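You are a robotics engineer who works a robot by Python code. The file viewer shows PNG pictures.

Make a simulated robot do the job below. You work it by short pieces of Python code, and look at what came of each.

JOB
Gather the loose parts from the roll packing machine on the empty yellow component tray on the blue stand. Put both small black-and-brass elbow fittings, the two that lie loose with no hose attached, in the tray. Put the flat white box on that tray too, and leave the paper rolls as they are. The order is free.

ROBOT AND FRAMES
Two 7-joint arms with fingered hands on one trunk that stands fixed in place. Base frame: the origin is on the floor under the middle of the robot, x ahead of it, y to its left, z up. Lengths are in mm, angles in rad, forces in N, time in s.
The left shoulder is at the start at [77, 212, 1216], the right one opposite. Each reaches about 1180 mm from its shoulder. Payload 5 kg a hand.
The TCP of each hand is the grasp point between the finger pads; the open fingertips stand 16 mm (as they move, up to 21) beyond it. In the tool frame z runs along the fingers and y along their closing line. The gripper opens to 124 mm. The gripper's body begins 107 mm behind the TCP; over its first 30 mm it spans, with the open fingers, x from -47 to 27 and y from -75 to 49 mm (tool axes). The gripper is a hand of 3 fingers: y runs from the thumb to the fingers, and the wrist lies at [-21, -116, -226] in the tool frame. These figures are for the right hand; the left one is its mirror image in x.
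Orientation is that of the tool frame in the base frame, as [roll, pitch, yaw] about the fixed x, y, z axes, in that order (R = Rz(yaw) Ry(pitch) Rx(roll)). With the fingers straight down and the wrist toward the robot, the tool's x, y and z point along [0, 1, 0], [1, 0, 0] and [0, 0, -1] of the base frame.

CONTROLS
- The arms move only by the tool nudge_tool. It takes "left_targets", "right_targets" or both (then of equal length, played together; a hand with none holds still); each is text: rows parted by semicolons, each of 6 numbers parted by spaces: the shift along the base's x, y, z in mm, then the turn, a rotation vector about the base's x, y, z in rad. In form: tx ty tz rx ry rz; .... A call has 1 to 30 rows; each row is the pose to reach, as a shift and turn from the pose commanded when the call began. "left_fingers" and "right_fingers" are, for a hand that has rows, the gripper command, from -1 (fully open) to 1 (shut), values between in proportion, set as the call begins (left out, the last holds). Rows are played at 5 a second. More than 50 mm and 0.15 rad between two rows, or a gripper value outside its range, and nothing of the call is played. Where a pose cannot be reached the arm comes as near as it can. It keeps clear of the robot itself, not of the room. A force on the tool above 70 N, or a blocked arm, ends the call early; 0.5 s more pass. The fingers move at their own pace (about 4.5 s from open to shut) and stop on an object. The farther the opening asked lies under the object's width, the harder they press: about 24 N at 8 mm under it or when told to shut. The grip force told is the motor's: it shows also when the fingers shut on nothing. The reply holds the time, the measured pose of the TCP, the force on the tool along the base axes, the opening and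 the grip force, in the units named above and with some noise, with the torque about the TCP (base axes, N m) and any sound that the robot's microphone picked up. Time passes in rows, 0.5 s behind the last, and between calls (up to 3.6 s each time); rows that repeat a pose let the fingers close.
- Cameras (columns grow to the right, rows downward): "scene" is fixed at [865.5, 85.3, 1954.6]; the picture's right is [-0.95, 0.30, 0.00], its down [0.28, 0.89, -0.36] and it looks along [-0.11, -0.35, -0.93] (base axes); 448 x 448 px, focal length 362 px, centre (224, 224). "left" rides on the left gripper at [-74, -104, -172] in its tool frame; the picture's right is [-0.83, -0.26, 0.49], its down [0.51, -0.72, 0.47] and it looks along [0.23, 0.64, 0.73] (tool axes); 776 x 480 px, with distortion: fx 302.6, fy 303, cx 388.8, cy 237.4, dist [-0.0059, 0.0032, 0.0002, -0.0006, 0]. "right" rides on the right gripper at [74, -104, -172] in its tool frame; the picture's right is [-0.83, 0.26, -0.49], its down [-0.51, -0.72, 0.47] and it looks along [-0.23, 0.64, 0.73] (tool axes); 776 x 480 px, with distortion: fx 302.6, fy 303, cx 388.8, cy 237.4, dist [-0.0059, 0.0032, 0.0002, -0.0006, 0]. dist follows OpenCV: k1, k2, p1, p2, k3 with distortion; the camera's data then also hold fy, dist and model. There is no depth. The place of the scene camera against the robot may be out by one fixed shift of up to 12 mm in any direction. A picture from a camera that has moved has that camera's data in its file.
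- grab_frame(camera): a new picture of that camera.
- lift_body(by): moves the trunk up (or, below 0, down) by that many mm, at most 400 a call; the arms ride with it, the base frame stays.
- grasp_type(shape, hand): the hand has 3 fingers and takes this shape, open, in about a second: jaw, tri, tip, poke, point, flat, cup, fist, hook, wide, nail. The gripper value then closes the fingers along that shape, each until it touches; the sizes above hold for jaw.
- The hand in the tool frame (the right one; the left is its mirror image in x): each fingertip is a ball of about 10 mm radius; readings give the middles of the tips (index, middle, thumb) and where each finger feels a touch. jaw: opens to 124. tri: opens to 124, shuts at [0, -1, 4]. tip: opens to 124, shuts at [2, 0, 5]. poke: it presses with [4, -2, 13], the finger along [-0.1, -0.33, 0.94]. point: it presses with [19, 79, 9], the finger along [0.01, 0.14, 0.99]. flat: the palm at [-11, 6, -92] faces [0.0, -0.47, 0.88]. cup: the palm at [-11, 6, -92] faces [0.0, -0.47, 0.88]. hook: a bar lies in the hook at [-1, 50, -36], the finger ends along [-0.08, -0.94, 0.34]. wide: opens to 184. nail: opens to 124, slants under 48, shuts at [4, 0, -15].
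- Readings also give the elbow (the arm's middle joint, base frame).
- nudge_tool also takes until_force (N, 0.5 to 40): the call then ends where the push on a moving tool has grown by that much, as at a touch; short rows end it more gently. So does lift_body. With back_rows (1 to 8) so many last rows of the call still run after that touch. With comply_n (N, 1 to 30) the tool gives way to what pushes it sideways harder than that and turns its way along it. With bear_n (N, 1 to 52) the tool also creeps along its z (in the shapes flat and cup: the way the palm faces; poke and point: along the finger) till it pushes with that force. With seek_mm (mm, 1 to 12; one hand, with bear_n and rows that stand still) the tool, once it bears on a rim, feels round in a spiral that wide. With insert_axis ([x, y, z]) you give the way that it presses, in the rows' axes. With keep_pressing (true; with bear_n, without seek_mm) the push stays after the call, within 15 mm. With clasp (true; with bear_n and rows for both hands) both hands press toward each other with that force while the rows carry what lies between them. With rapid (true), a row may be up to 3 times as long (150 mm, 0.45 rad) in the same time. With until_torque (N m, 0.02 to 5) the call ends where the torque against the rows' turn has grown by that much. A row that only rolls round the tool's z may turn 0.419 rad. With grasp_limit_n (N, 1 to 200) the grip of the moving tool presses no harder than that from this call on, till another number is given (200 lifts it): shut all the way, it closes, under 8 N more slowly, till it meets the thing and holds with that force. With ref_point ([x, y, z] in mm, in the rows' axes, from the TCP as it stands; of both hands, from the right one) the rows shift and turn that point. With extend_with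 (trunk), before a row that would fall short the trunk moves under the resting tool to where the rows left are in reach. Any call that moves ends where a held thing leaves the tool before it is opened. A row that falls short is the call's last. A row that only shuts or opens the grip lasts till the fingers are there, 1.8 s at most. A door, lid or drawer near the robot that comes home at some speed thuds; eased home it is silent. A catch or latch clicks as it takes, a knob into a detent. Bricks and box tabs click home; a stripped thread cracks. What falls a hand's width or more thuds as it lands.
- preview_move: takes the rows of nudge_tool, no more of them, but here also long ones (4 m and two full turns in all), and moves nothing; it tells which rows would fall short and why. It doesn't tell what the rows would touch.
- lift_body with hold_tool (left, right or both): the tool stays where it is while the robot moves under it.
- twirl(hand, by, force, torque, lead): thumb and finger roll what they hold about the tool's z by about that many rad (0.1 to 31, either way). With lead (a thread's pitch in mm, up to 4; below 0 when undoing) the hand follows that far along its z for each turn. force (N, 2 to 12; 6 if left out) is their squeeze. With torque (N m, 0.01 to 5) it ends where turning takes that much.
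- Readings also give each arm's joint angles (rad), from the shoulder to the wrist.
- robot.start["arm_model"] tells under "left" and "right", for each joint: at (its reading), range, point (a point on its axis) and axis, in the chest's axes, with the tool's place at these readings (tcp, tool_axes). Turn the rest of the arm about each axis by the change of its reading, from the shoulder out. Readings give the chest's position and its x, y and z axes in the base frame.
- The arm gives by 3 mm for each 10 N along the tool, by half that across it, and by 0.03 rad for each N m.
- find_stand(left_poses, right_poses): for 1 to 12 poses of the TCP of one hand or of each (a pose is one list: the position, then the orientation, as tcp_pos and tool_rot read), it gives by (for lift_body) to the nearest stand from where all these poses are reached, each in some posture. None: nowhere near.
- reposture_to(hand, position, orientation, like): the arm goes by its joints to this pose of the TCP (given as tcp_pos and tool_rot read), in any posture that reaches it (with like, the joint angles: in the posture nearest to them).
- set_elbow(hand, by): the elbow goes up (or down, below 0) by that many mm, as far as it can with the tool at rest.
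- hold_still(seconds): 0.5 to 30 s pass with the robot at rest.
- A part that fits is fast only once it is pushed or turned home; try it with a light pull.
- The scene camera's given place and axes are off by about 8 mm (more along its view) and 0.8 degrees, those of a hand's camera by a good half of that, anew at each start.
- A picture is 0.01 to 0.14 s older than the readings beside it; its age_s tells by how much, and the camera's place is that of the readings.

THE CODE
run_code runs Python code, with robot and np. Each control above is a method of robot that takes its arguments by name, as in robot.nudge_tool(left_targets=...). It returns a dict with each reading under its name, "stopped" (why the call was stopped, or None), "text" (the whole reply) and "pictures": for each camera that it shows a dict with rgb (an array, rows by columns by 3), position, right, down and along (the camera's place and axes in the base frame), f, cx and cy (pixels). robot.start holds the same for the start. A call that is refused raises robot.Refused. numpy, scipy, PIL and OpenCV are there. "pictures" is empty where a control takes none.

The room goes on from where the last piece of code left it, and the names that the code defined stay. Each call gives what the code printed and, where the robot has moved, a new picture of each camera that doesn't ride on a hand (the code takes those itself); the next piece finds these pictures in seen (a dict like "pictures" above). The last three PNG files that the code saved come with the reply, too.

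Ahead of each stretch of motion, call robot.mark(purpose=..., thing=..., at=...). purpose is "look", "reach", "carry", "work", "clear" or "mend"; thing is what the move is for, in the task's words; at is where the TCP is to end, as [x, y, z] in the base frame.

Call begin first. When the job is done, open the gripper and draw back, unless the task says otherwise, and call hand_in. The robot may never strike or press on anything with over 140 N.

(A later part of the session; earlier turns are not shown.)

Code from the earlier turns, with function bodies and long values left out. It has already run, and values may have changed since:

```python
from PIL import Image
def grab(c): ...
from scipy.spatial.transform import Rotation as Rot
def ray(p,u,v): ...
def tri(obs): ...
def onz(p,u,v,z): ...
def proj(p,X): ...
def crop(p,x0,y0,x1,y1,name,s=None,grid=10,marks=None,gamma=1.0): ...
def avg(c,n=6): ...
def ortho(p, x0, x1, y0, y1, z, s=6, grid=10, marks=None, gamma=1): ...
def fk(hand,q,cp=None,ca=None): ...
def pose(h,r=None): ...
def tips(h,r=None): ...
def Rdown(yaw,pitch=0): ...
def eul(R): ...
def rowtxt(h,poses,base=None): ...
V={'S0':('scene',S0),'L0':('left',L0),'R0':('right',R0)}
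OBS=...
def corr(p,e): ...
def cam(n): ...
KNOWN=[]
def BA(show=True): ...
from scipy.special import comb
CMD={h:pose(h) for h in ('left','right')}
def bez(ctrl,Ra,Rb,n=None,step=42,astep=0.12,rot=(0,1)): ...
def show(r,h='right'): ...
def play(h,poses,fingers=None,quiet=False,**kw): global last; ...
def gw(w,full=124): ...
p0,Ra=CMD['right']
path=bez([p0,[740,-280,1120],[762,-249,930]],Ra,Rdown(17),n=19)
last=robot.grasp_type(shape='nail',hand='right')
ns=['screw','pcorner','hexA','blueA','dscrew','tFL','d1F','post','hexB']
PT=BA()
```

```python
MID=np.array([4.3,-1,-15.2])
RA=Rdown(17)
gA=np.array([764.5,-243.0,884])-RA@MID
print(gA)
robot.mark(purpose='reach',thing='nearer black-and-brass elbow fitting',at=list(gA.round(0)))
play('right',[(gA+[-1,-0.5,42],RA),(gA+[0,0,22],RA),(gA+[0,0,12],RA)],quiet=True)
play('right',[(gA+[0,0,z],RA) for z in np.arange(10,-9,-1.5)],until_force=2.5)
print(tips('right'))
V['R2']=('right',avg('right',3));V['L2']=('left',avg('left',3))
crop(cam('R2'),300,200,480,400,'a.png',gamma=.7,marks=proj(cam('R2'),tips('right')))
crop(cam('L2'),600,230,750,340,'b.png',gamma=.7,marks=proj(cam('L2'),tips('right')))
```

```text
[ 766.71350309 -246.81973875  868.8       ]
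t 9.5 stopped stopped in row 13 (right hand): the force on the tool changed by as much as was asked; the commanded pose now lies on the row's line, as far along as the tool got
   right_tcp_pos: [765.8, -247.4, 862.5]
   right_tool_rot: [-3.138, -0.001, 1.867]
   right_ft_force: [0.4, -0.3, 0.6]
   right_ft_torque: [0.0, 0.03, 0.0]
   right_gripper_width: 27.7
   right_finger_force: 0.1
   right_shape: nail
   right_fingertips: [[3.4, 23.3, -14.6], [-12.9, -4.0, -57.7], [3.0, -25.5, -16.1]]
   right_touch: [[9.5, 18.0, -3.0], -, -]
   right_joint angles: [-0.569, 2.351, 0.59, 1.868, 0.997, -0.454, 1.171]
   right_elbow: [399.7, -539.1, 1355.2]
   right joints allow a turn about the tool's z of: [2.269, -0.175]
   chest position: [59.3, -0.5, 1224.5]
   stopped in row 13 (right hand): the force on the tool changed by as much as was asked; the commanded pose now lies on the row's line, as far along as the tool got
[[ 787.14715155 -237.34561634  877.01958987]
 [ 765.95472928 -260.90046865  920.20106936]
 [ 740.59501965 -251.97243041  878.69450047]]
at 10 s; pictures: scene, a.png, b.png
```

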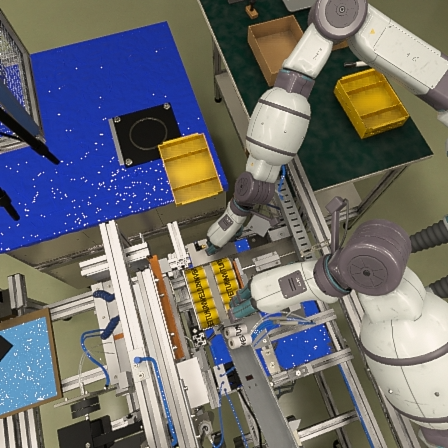

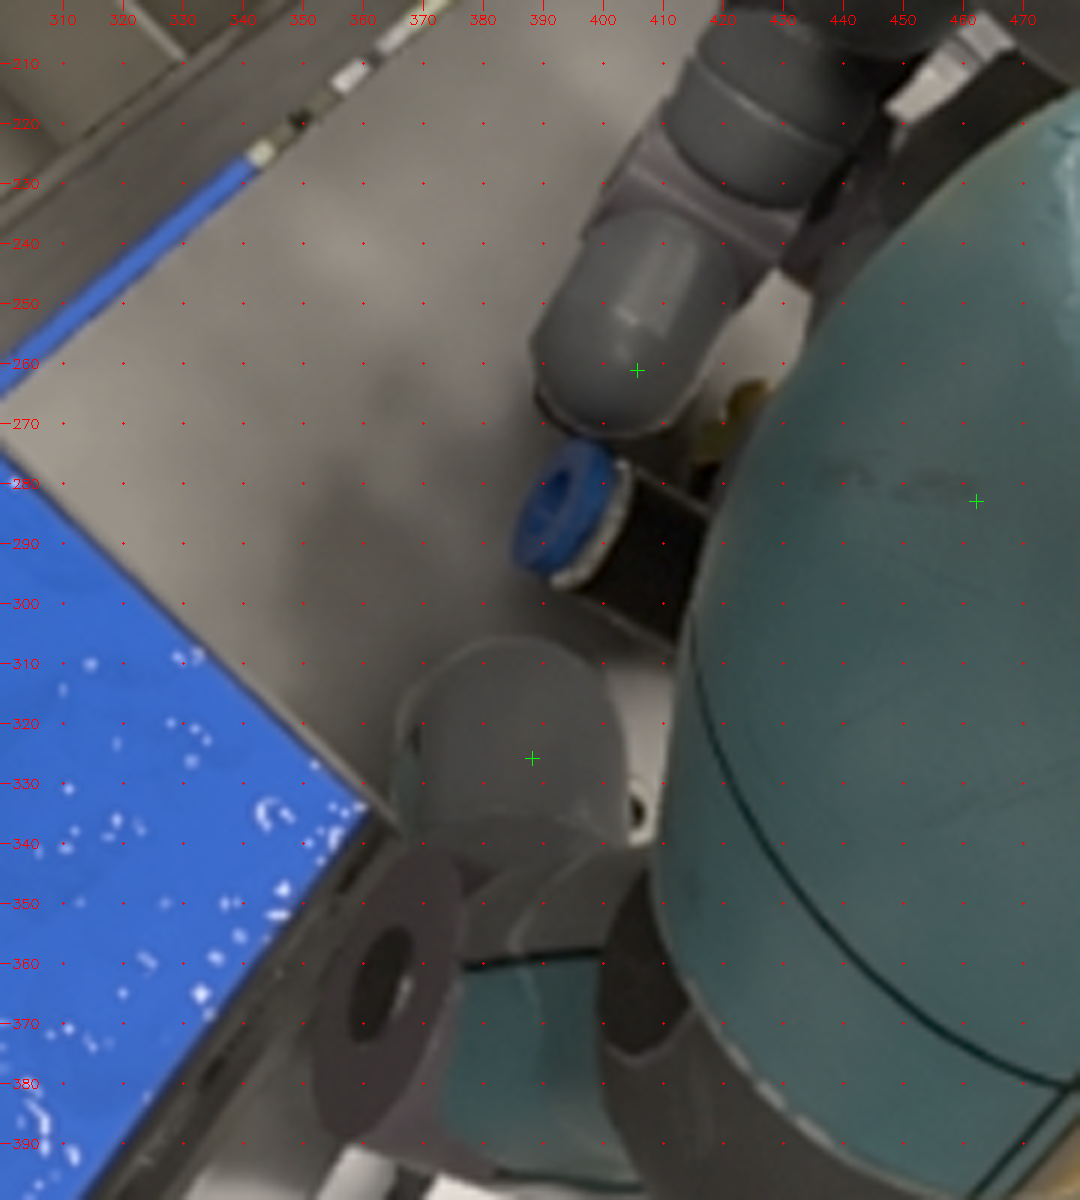

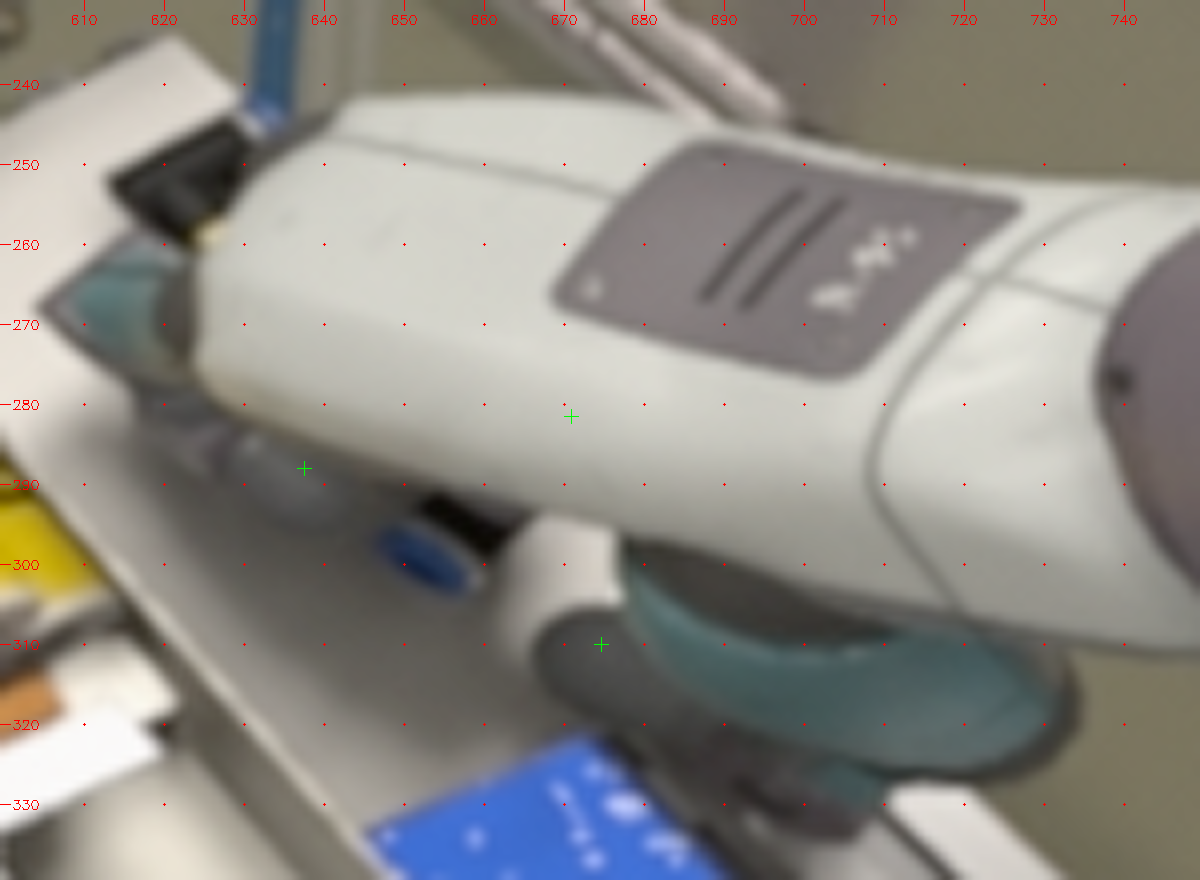

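```python
KNOWN[:]=[('pcorner',2,865.5,1),('pcorner3',2,865.5,1)]
OBS['blueA']['R2']=(394,284)
PT=BA(['screw','pcorner','hexA','blueA','hexB','blueB','tFL','d1F','d1Fb','boxNR','post'])
print(tips('right'))
Image.fromarray(np.hstack([ortho(cam(v),720,880,-300,-180,872.5,s=5,marks=tips('right')[[0,2]],gamma=.7) for v in ('L0','L2','R2')])).save('a.png')
crop(cam('R2'),0,0,776,480,'b.png',s=2,grid=50,marks=proj(cam('R2'),list(PT.values())))
```

```text
scene [-0.2  4.3 -2.2] [-0.29 -0.04  0.83]
left [-2.6  1.3  0.6] [ 0.28 -0.18  0.44]
right [ 1.5  3.3 11.7] [-0.3   0.09 -0.49]
screw [ 747.5 -264.8  871.1] [3.  2.7 1.7] {'S0': 0.6, 'L0': 0.1, 'R0': 0.8, 'R1': 0.3}
pcorner [ 733.6 -281.   865.5] [3.  2.7 0.9] {'S0': 0.3, 'L0': 0.0, 'R0': 0.2}
hexA [ 789.1 -255.1  877.3] [3.1 2.7 1.8] {'S0': 0.3, 'L0': 0.6, 'R0': 1.1, 'R1': 0.8}
blueA [ 766.6 -240.6  875.2] [3.  2.6 1.5] {'S0': 0.1, 'L0': 0.4, 'R0': 0.2, 'R1': 0.8, 'R2': 0.4}
hexB [ 831.5 -255.2  877.4] [3.1 2.7 1.9] {'S0': 0.3, 'L0': 0.6, 'R0': 0.5}
blueB [ 847.8 -276.4  878.5] [3.2 2.8 1.9] {'S0': 0.4, 'L0': 0.1, 'R0': 0.1}
tFL [ 872.4 -446.8  825.6] [3.6 3.  2. ] {'S0': 0.3, 'L0': 0.6, 'R0': 0.4, 'R1': 0.5}
d1F [ 870.1 -502.1  834.3] [3.7 3.1 2. ] {'S0': 0.2, 'L0': 0.3, 'R0': 0.4, 'R1': 0.2}
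boxNR [ 929.1   55.1 1063.3] [2.9 2.7 3.2] {'S0': 0.2, 'L0': 0.1}
post [ 907.5 -204.9  946.2] [3.  2.7 1.8] {'S0': 0.1, 'L0': 0.1, 'R0': 0.1}
d1Fb [ 870.4 -506.5  806.3] [4.2 4.1 3.6] {'L0': 0.5, 'R1': 0.5}
[[ 787.14715155 -237.34561634  877.01958987]
 [ 765.95472928 -260.90046865  920.20106936]
 [ 740.59501965 -251.97243041  878.69450047]]
at 10 s; pictures: a.png, b.png
```

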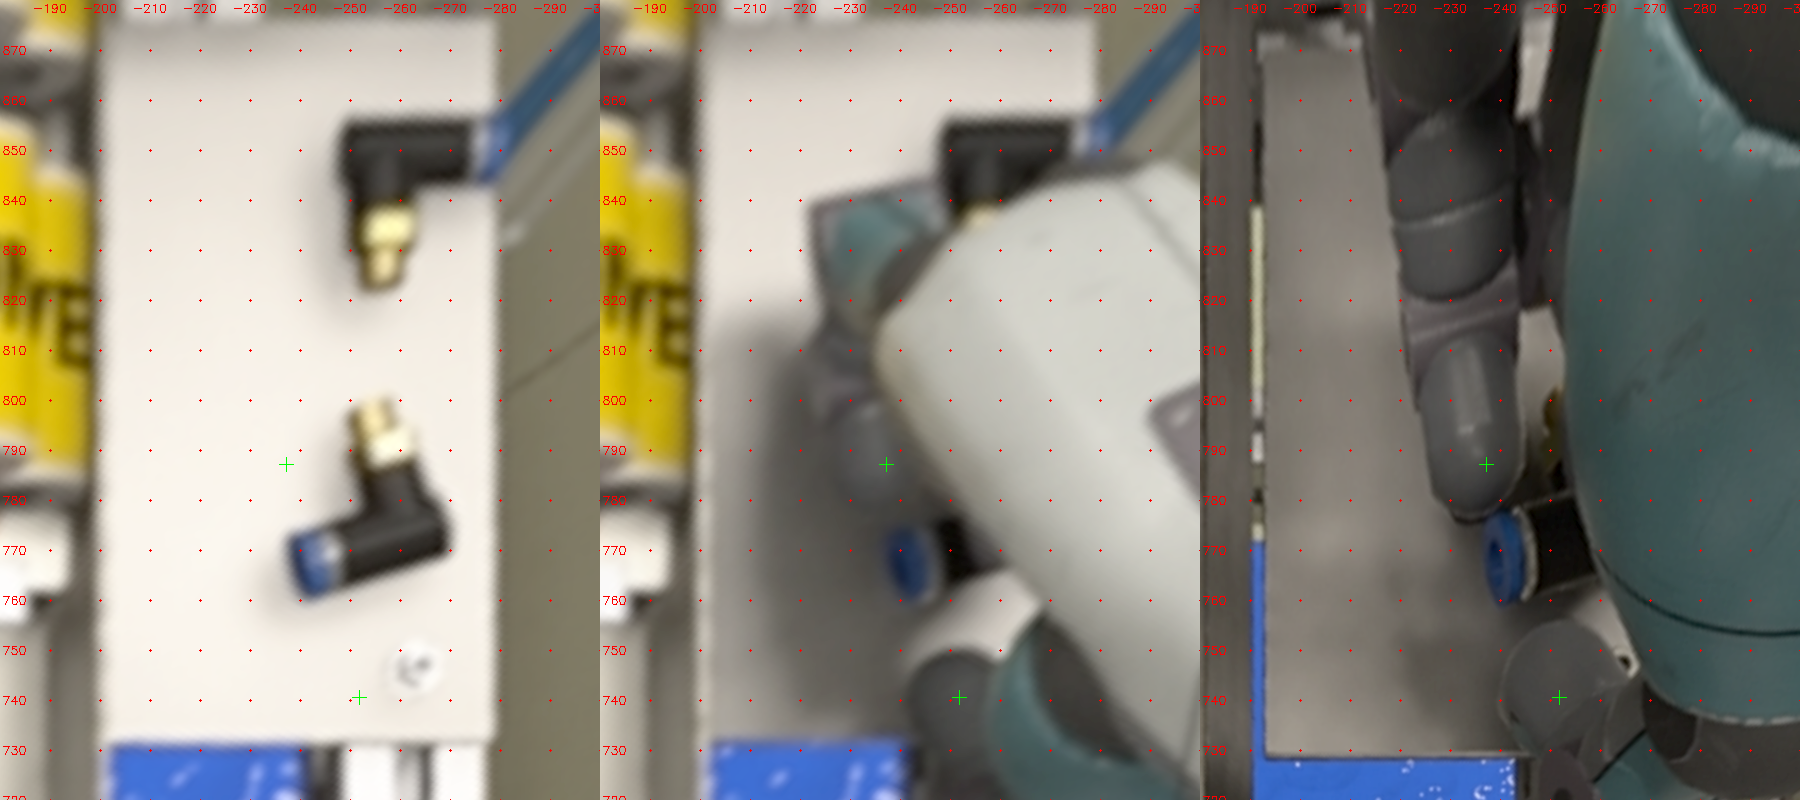

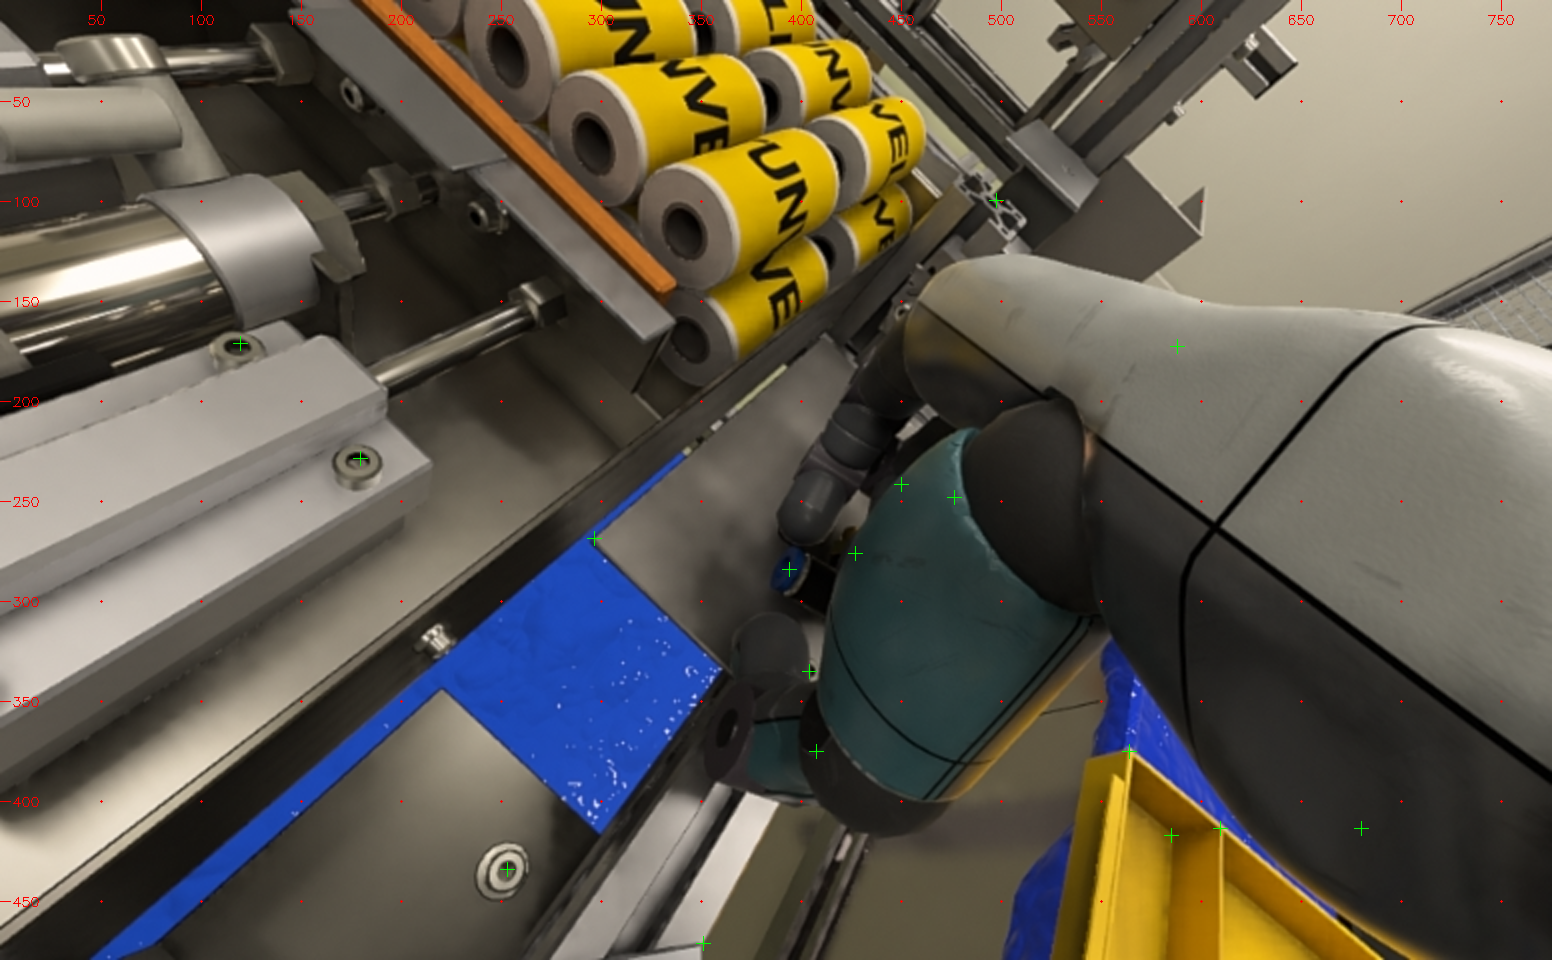

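```python
p=CMD['right'][0]
play('right',[(p+[3,-2.5,0],RA)]*7,fingers=1,grasp_limit_n=6,bear_n=2)
print(tips('right'))
V['R3']=('right',avg('right',3));V['L3']=('left',avg('left',3))
crop(cam('R3'),330,220,450,360,'a.png',gamma=.6)
crop(cam('L3'),600,230,750,340,'b.png',gamma=.6)
```

```text
t 11.4 stopped None
   right_tcp_pos: [769.2, -250.7, 862.3]
   right_tool_rot: [-3.138, -0.001, 1.867]
   right_ft_force: [-0.1, -0.4, 2.7]
   right_mean force: [0.38, -0.18, 0.56]
   right_ft_torque: [0.03, 0.02, 0.0]
   right_gripper_width: 8.4
   right_finger_force: 5.9
   right_shape: nail
   right_fingertips: [[5.9, 12.1, -15.2], [-13.4, -3.9, -66.3], [3.0, -17.6, -17.4]]
   right_touch: [[5.3, 4.7, -12.6], -, [4.2, -10.1, -15.4]]
   right_joint angles: [-0.571, 2.354, 0.586, 1.855, 1.005, -0.445, 1.162]
   right_elbow: [400.6, -538.5, 1355.7]
   right joints allow a turn about the tool's z of: [2.269, -0.175]
   chest position: [59.1, -0.6, 1224.5]
[[ 779.10748462 -241.5236336   877.46232331]
 [ 769.62838078 -264.64871181  928.60015029]
 [ 751.5557759  -252.96635687  879.76610954]]
at 11 s; pictures: scene, a.png, b.png
```

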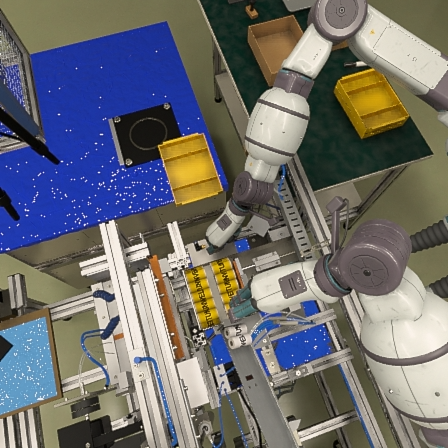

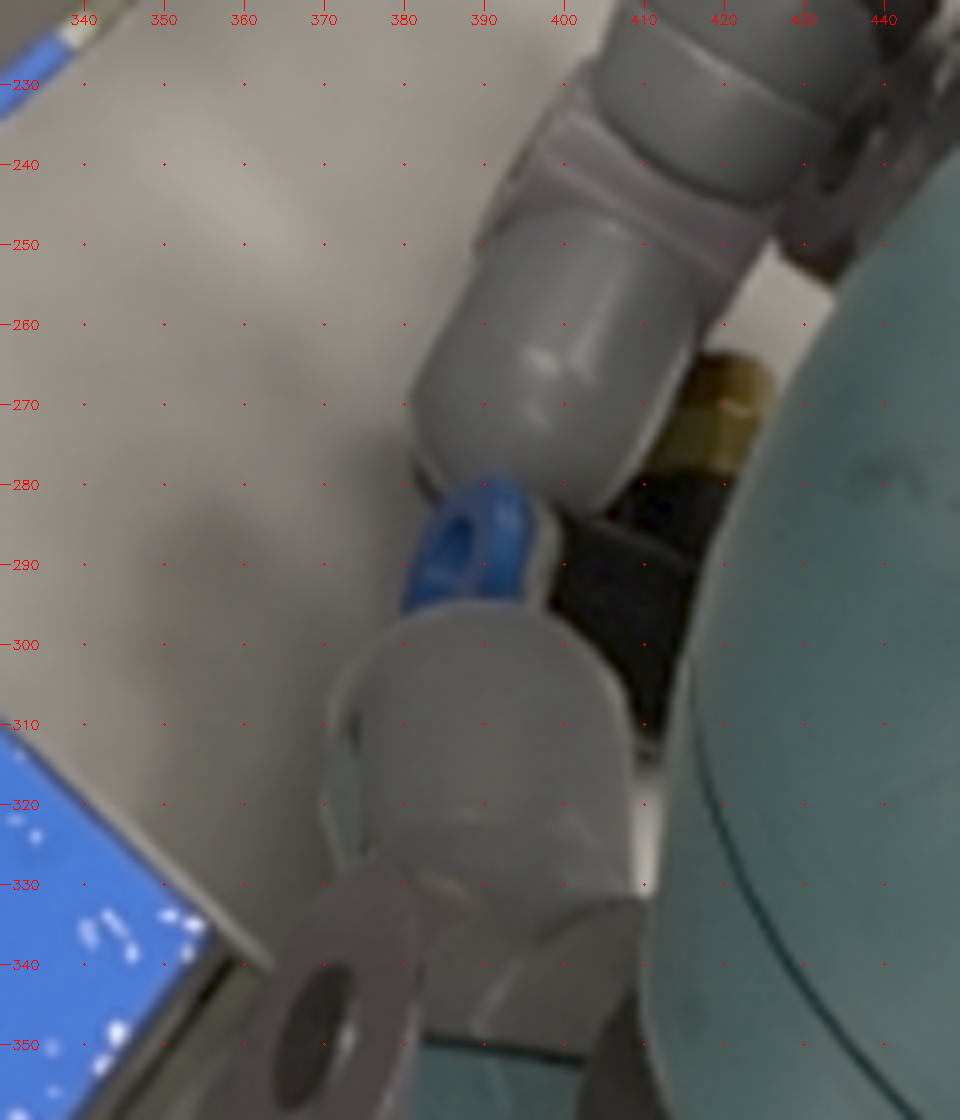

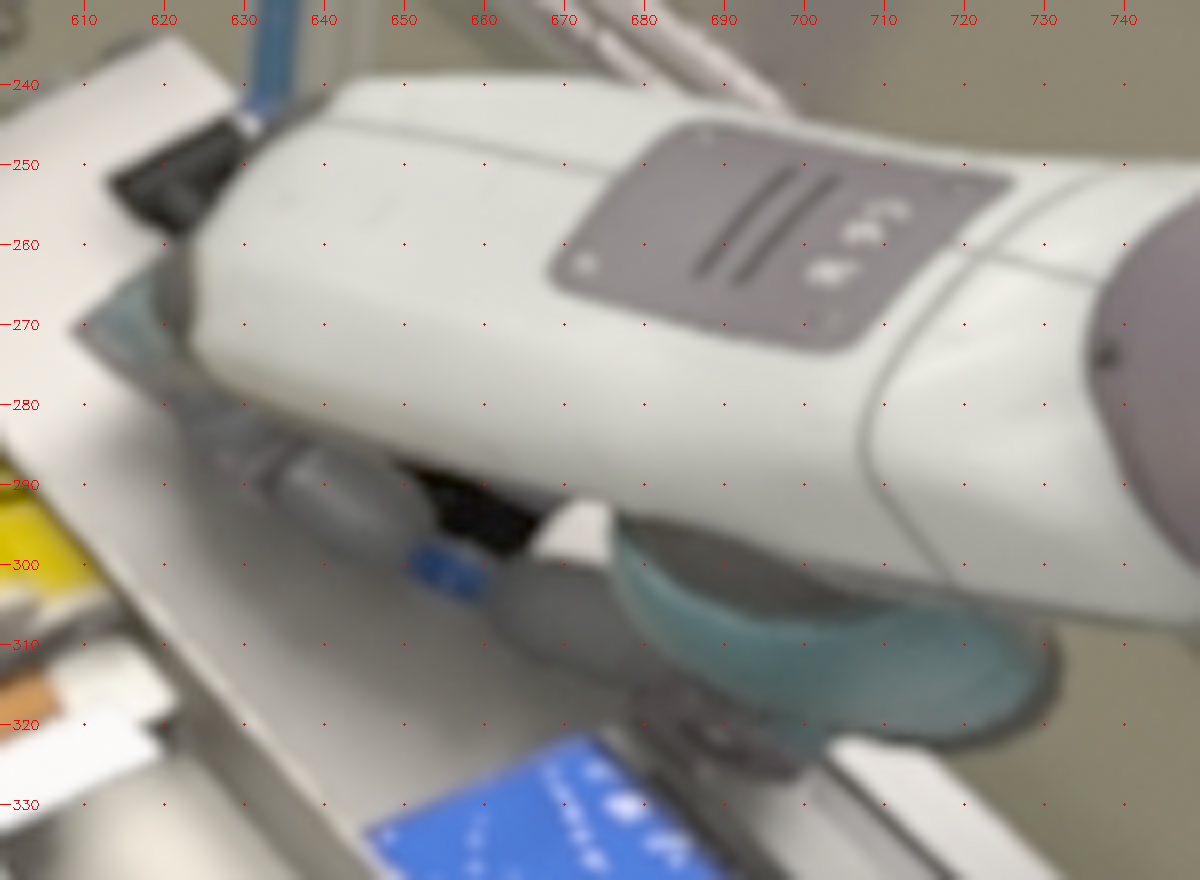

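```python
robot.mark(purpose='carry',thing='nearer black-and-brass elbow fitting',at=[790,-470,805])
p=CMD['right'][0]
play('right',[(p+[0,0,z],RA) for z in (6,14,22,30)])
V['R4']=('right',avg('right',3));V['L4']=('left',avg('left',3))
crop(cam('R4'),330,220,450,360,'a.png',gamma=.6)
crop(cam('L4'),600,230,750,340,'b.png',gamma=.6)
for n in ['tFL','tNL','tNR','tFR','d1F','d1N','d2F','d2N','d1Fb','sens','prof1','prof2','railN']: print(n,PT[n].round(1))
```

```text
t 12.6 stopped None
   right_tcp_pos: [769.0, -246.6, 891.9]
   right_tool_rot: [-3.138, 0.001, 1.867]
   right_ft_force: [-0.7, 0.7, 0.4]
   right_ft_torque: [-0.02, 0.02, -0.01]
   right_gripper_width: 8.3
   right_finger_force: 6.5
   right_shape: nail
   right_fingertips: [[6.0, 11.8, -14.7], [-12.9, -1.1, -71.7], [3.0, -17.6, -17.4]]
   right_touch: [[5.2, 5.1, -13.2], -, [3.4, -10.1, -13.1]]
   right_joint angles: [-0.503, 2.363, 0.56, 1.874, 1.089, -0.445, 1.114]
   right_elbow: [393.6, -534.3, 1376.7]
   right joints allow a turn about the tool's z of: [2.269, -0.175]
   chest position: [59.2, -0.3, 1224.5]
tFL [ 872.4 -446.8  825.6]
tNL [ 705.1 -445.   826.9]
tNR [ 703.2 -670.3  855.7]
tFR [ 870.9 -671.   855.9]
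d1F [ 870.1 -502.1  834.3]
d1N [ 706.1 -502.   832.6]
d2F [ 869.  -614.2  848.6]
d2N [ 705.2 -615.   847.8]
d1Fb [ 870.4 -506.5  806.3]
sens [ 535.  -430.9 1010.5]
prof1 [ 609.7 -485.1  985. ]
prof2 [ 611.  -450.4  984.6]
railN [ 464.1 -567.   984.8]
at 13 s; pictures: scene, a.png, b.png
```

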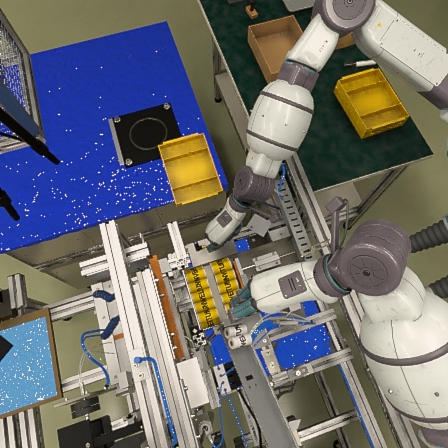

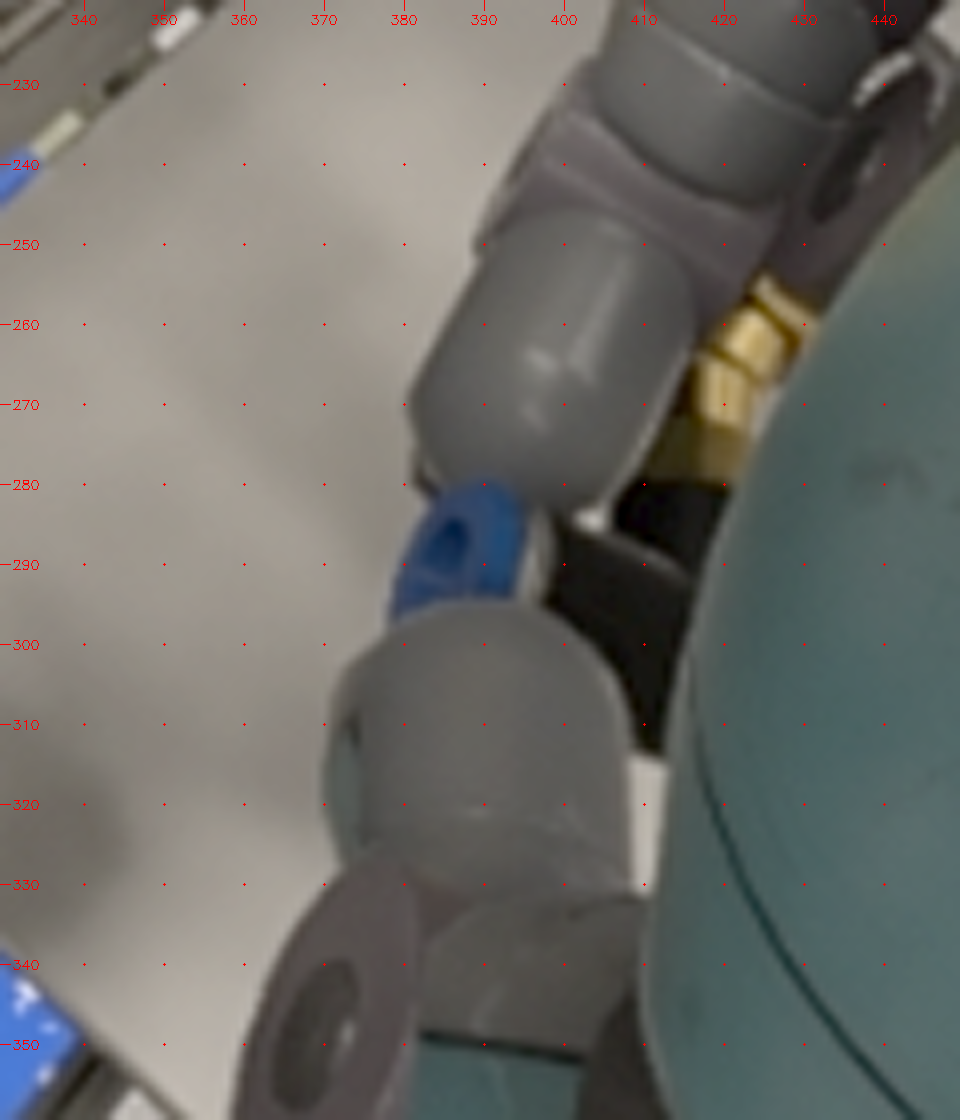

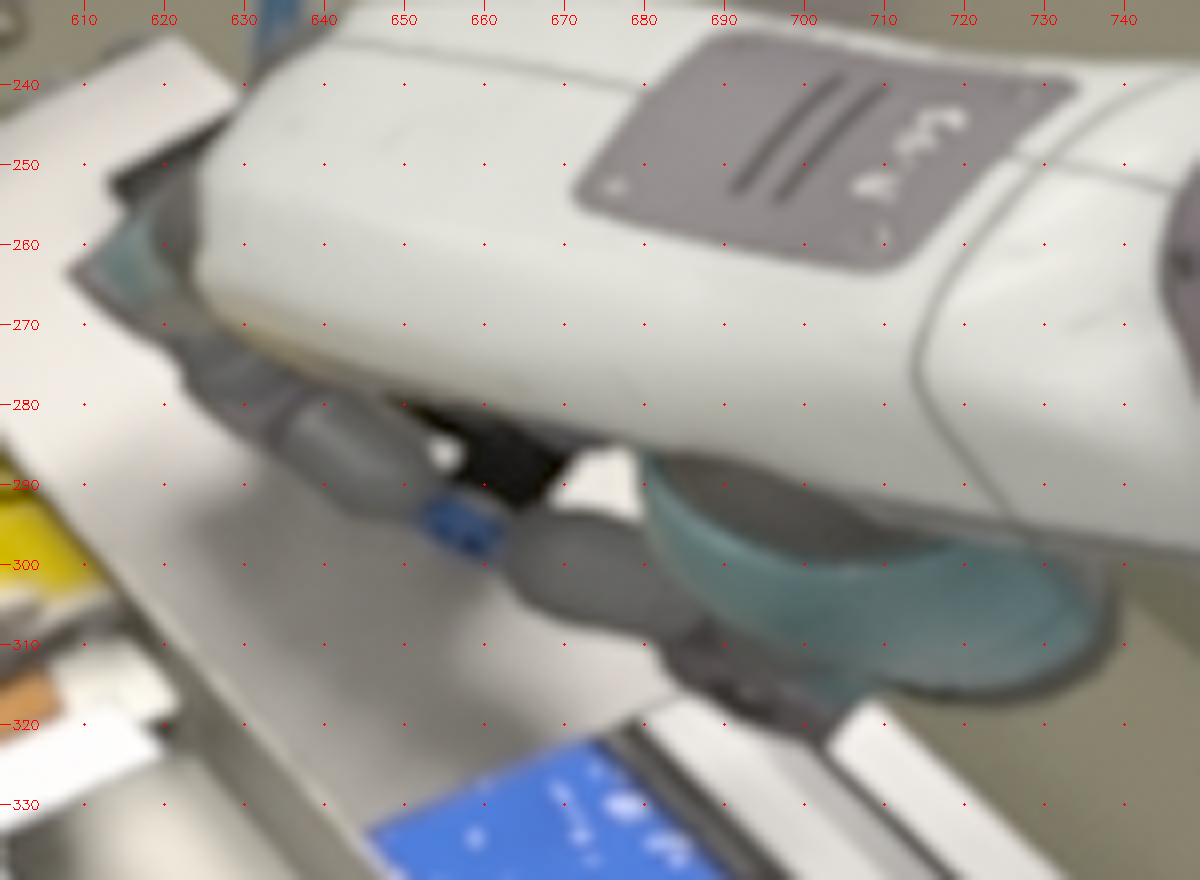

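```python
p,Ra=CMD['right']
RT=Rdown(5)
path=bez([p,[772,-290,925],[808,-470,925],[810,-474,848]],Ra,RT,step=30)
print(len(path),robot.preview_move(right_targets=rowtxt('right',path+[([810,-474,800],RT)],CMD['right']))['text'])
play('right',path)
V['R5']=('right',avg('right',4));V['L5']=('left',avg('left',3));V['S5']=('scene',avg('scene',3))
crop(cam('R5'),0,0,776,480,'a.png',s=2,grid=50,marks=proj(cam('R5'),[PT[n] for n in ['tFL','tNL','tNR','tFR','d1F','d1N','d2F','d2N','d1Fb']]))
crop(cam('S5'),150,80,300,230,'b.png',gamma=.8)
```

```text
11 every row is in reach
right fingertips at the last pose, as now bent (base frame): [[822.0, -466.0, 813.0], [810.0, -486.0, 870.0], [792.0, -472.0, 816.0]]
t 15.2 stopped None
   right_tcp_pos: [809.8, -473.9, 845.5]
   right_tool_rot: [3.139, 0.003, 1.659]
   right_ft_force: [0.0, 0.1, -0.7]
   right_ft_torque: [-0.02, -0.02, 0.0]
   right_gripper_width: 8.3
   right_finger_force: 6.0
   right_shape: nail
   right_fingertips: [[6.0, 11.8, -14.7], [-12.9, -1.1, -71.7], [3.0, -17.6, -17.4]]
   right_touch: [[5.0, 4.9, -12.9], -, [4.3, -8.8, -14.4]]
   right_joint angles: [-0.52, 2.241, 0.374, 1.576, 1.459, -0.264, 0.705]
   right_elbow: [356.2, -576.3, 1345.7]
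   right joints allow a turn about the tool's z of: [0.0, 0.0]
   chest position: [59.3, -0.8, 1224.5]
at 15 s; pictures: scene, a.png, b.png
```

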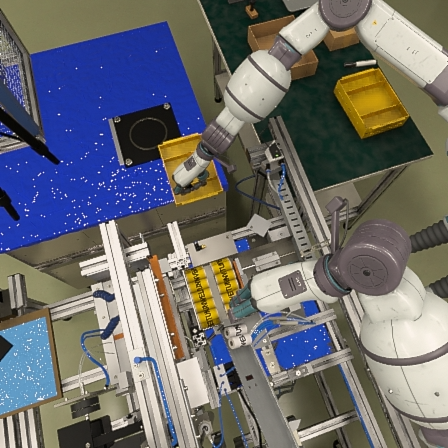

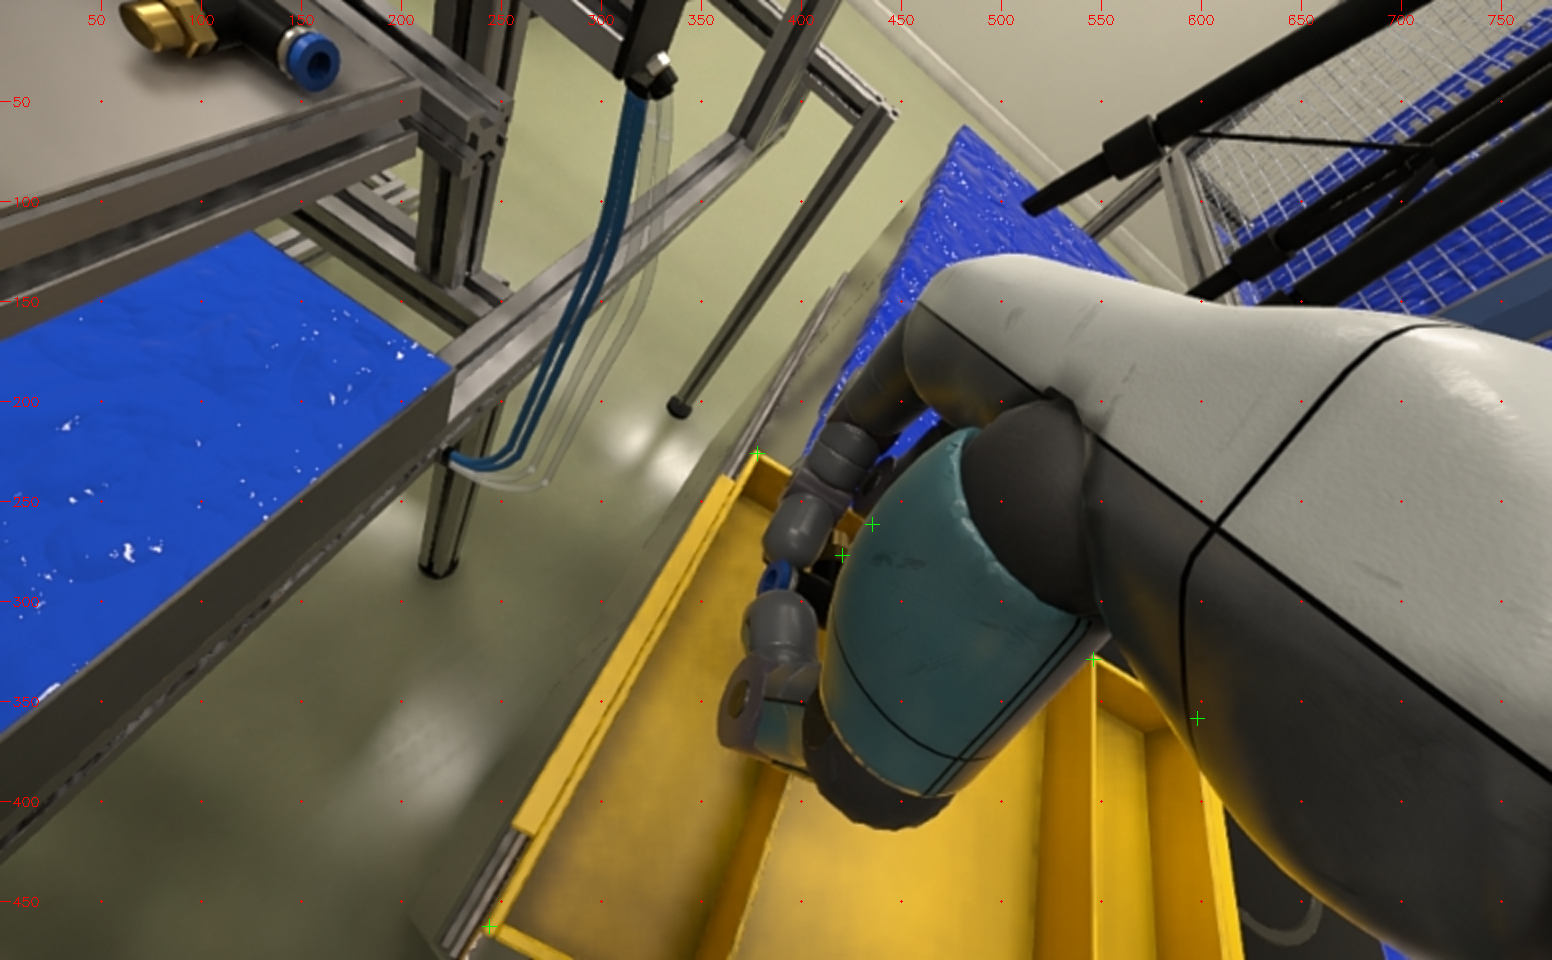

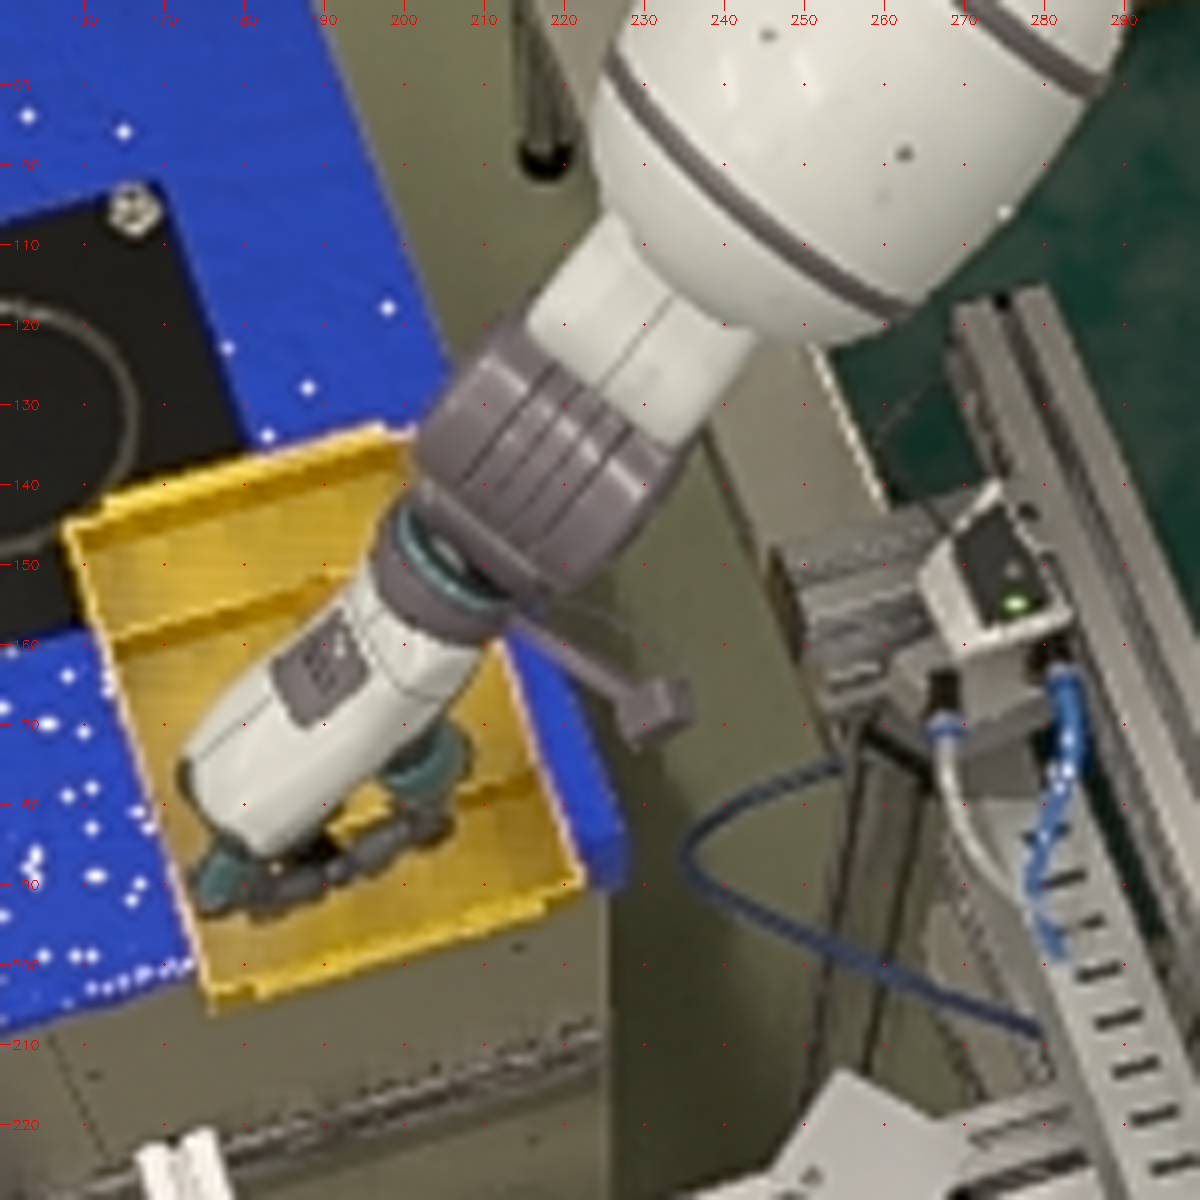

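```python
play('right',[(np.array([810,-474,z]),RT) for z in (833,818,810)],quiet=True)
play('right',[(np.array([810,-474,z]),RT) for z in (807,804,802,800.5,799)],until_force=1.8)
V['R6']=('right',avg('right',3))
crop(cam('R6'),280,180,520,440,'a.png',gamma=.7,marks=proj(cam('R6'),[PT[n] for n in ['tFL','tNL','tNR','tFR','d1F','d1N','d2F','d2N','d1Fb']]))
```

```text
t 18.2 stopped stopped in row 5 (right hand): the force on the tool changed by as much as was asked; the commanded pose now lies on the row's line, as far along as the tool got
   right_tcp_pos: [811.5, -472.8, 798.4]
   right_tool_rot: [3.139, 0.005, 1.659]
   right_ft_force: [0.1, 0.3, 1.3]
   right_ft_torque: [-0.03, -0.01, 0.0]
   right_gripper_width: 7.4
   right_finger_force: 5.7
   right_shape: nail
   right_fingertips: [[5.2, 11.6, -13.8], [-12.9, -1.1, -71.7], [2.5, -18.0, -16.0]]
   right_touch: [[4.6, 4.7, -12.9], -, [3.7, -9.7, -13.5]]
   right_joint angles: [-0.63, 2.248, 0.417, 1.538, 1.297, -0.227, 0.85]
   right_elbow: [371.2, -574.1, 1316.8]
   right joints allow a turn about the tool's z of: [2.793, 0.0]
   chest position: [59.2, -0.5, 1224.5]
   stopped in row 5 (right hand): the force on the tool changed by as much as was asked; the commanded pose now lies on the row's line, as far along as the tool got
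at 18 s; pictures: scene, a.png
```

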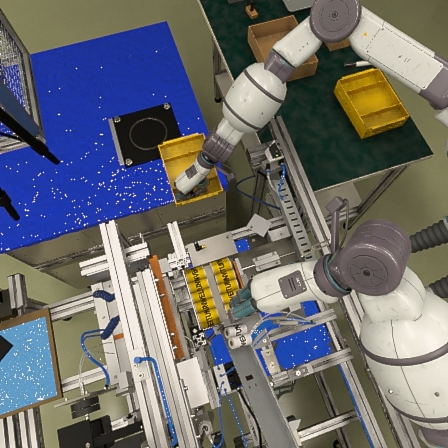

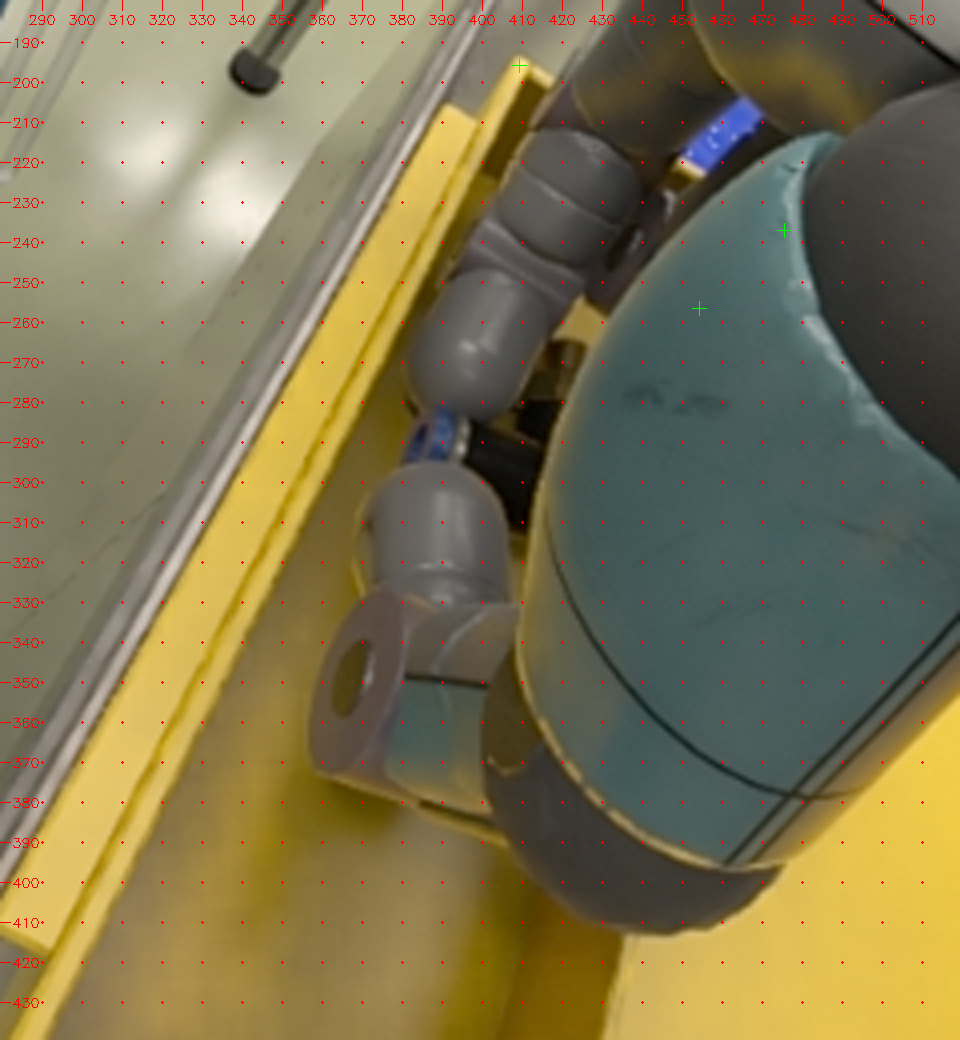

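```python
def plane(v,a,b):
    o,d1=ray(cam(v),*a);_,d2=ray(cam(v),*b);n=np.cross(d1,d2);n/=np.linalg.norm(n);return n,n@o
def line_at(pl,axis,val):
    A=np.array([p[0] for p in pl]);b=np.array([p[1] for p in pl])-A[:,axis]*val
    k=[i for i in range(3) if i!=axis];s=np.linalg.lstsq(A[:,k],b,rcond=None)[0];X=np.zeros(3);X[k]=s;X[axis]=val
    return X.round(1),(A[:,k]@s-b).round(1)
pl=[plane('R1',(130,401),(340,229)),plane('R0',(110,146),(180,102))]
print('wall',line_at(pl,0,750),line_at(pl,0,850))
pl=[plane('R0',(200,102),(256.5,138.5)),plane('S0',(176,220.5),(187,252))]
print('beam',line_at(pl,1,-230),line_at(pl,1,-300))
print('roll low',tri([(cam('R1'),310,223),(cam('R0'),128,126.5),(cam('R2'),345,168)]))
print('roll up',tri([(cam('R1'),305,187),(cam('R0'),117,110),(cam('R2'),342,114)]))
print('blueB',tri([(cam('R5'),156,30),(cam('L0'),633.5,245.5)]),'hexB',tri([(cam('R5'),95,10),(cam('L0'),628,260)]))
crop(cam('R1'),340,110,480,250,'a.png',gamma=.6)
crop(cam('R5'),40,0,360,130,'b.png',gamma=.6,s=5)
Image.fromarray(np.hstack([ortho(cam(v),780,900,-300,-180,873,s=5,gamma=.7) for v in ('L5','R0','R5')])).save('c.png')
for yaw in (60,75,90):
    RB=Rdown(yaw)
    path=[(np.array([811,-473,840.]),RT)]+bez([[811,-473,840],[811,-473,960],[820,-270,980],[830,-258,900]],RT,RB)+[(np.array([830,-258,862.]),RB)]
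    print(yaw,len(path),robot.preview_move(right_targets=rowtxt('right',path,CMD['right']))['text'])
```

```text
wall (array([ 750. , -192.5,  924.2]), array([-0.,  0.])) (array([ 850. , -195.6,  930.2]), array([ 0., -0.]))
beam (array([ 881. , -230. ,  943.4]), array([-0.,  0.])) (array([ 883.7, -300. ,  939.6]), array([-0., -0.]))
roll low (array([ 769.3, -174.6,  914.1]), [0.7, 0.2, 0.4])
roll up (array([ 771.3, -158.7,  936.5]), [0.8, 0.5, 0.6])
blueB (array([ 848.5, -277.1,  875.7]), [0.3, 0.3]) hexB (array([ 833.5, -256.6,  874.3]), [0.8, 0.8])
60 12 every row is in reach
right fingertips at the last pose, as now bent (base frame): [[829.0, -246.0, 875.0], [839.0, -267.0, 932.0], [818.0, -273.0, 877.0]]
75 15 every row is in reach
right fingertips at the last pose, as now bent (base frame): [[826.0, -246.0, 875.0], [841.0, -264.0, 932.0], [822.0, -275.0, 877.0]]
90 17 every row is in reach
right fingertips at the last pose, as now bent (base frame): [[823.0, -248.0, 875.0], [842.0, -260.0, 932.0], [826.0, -277.0, 877.0]]
at 18 s; pictures: scene, a.png, b.png, c.png
```

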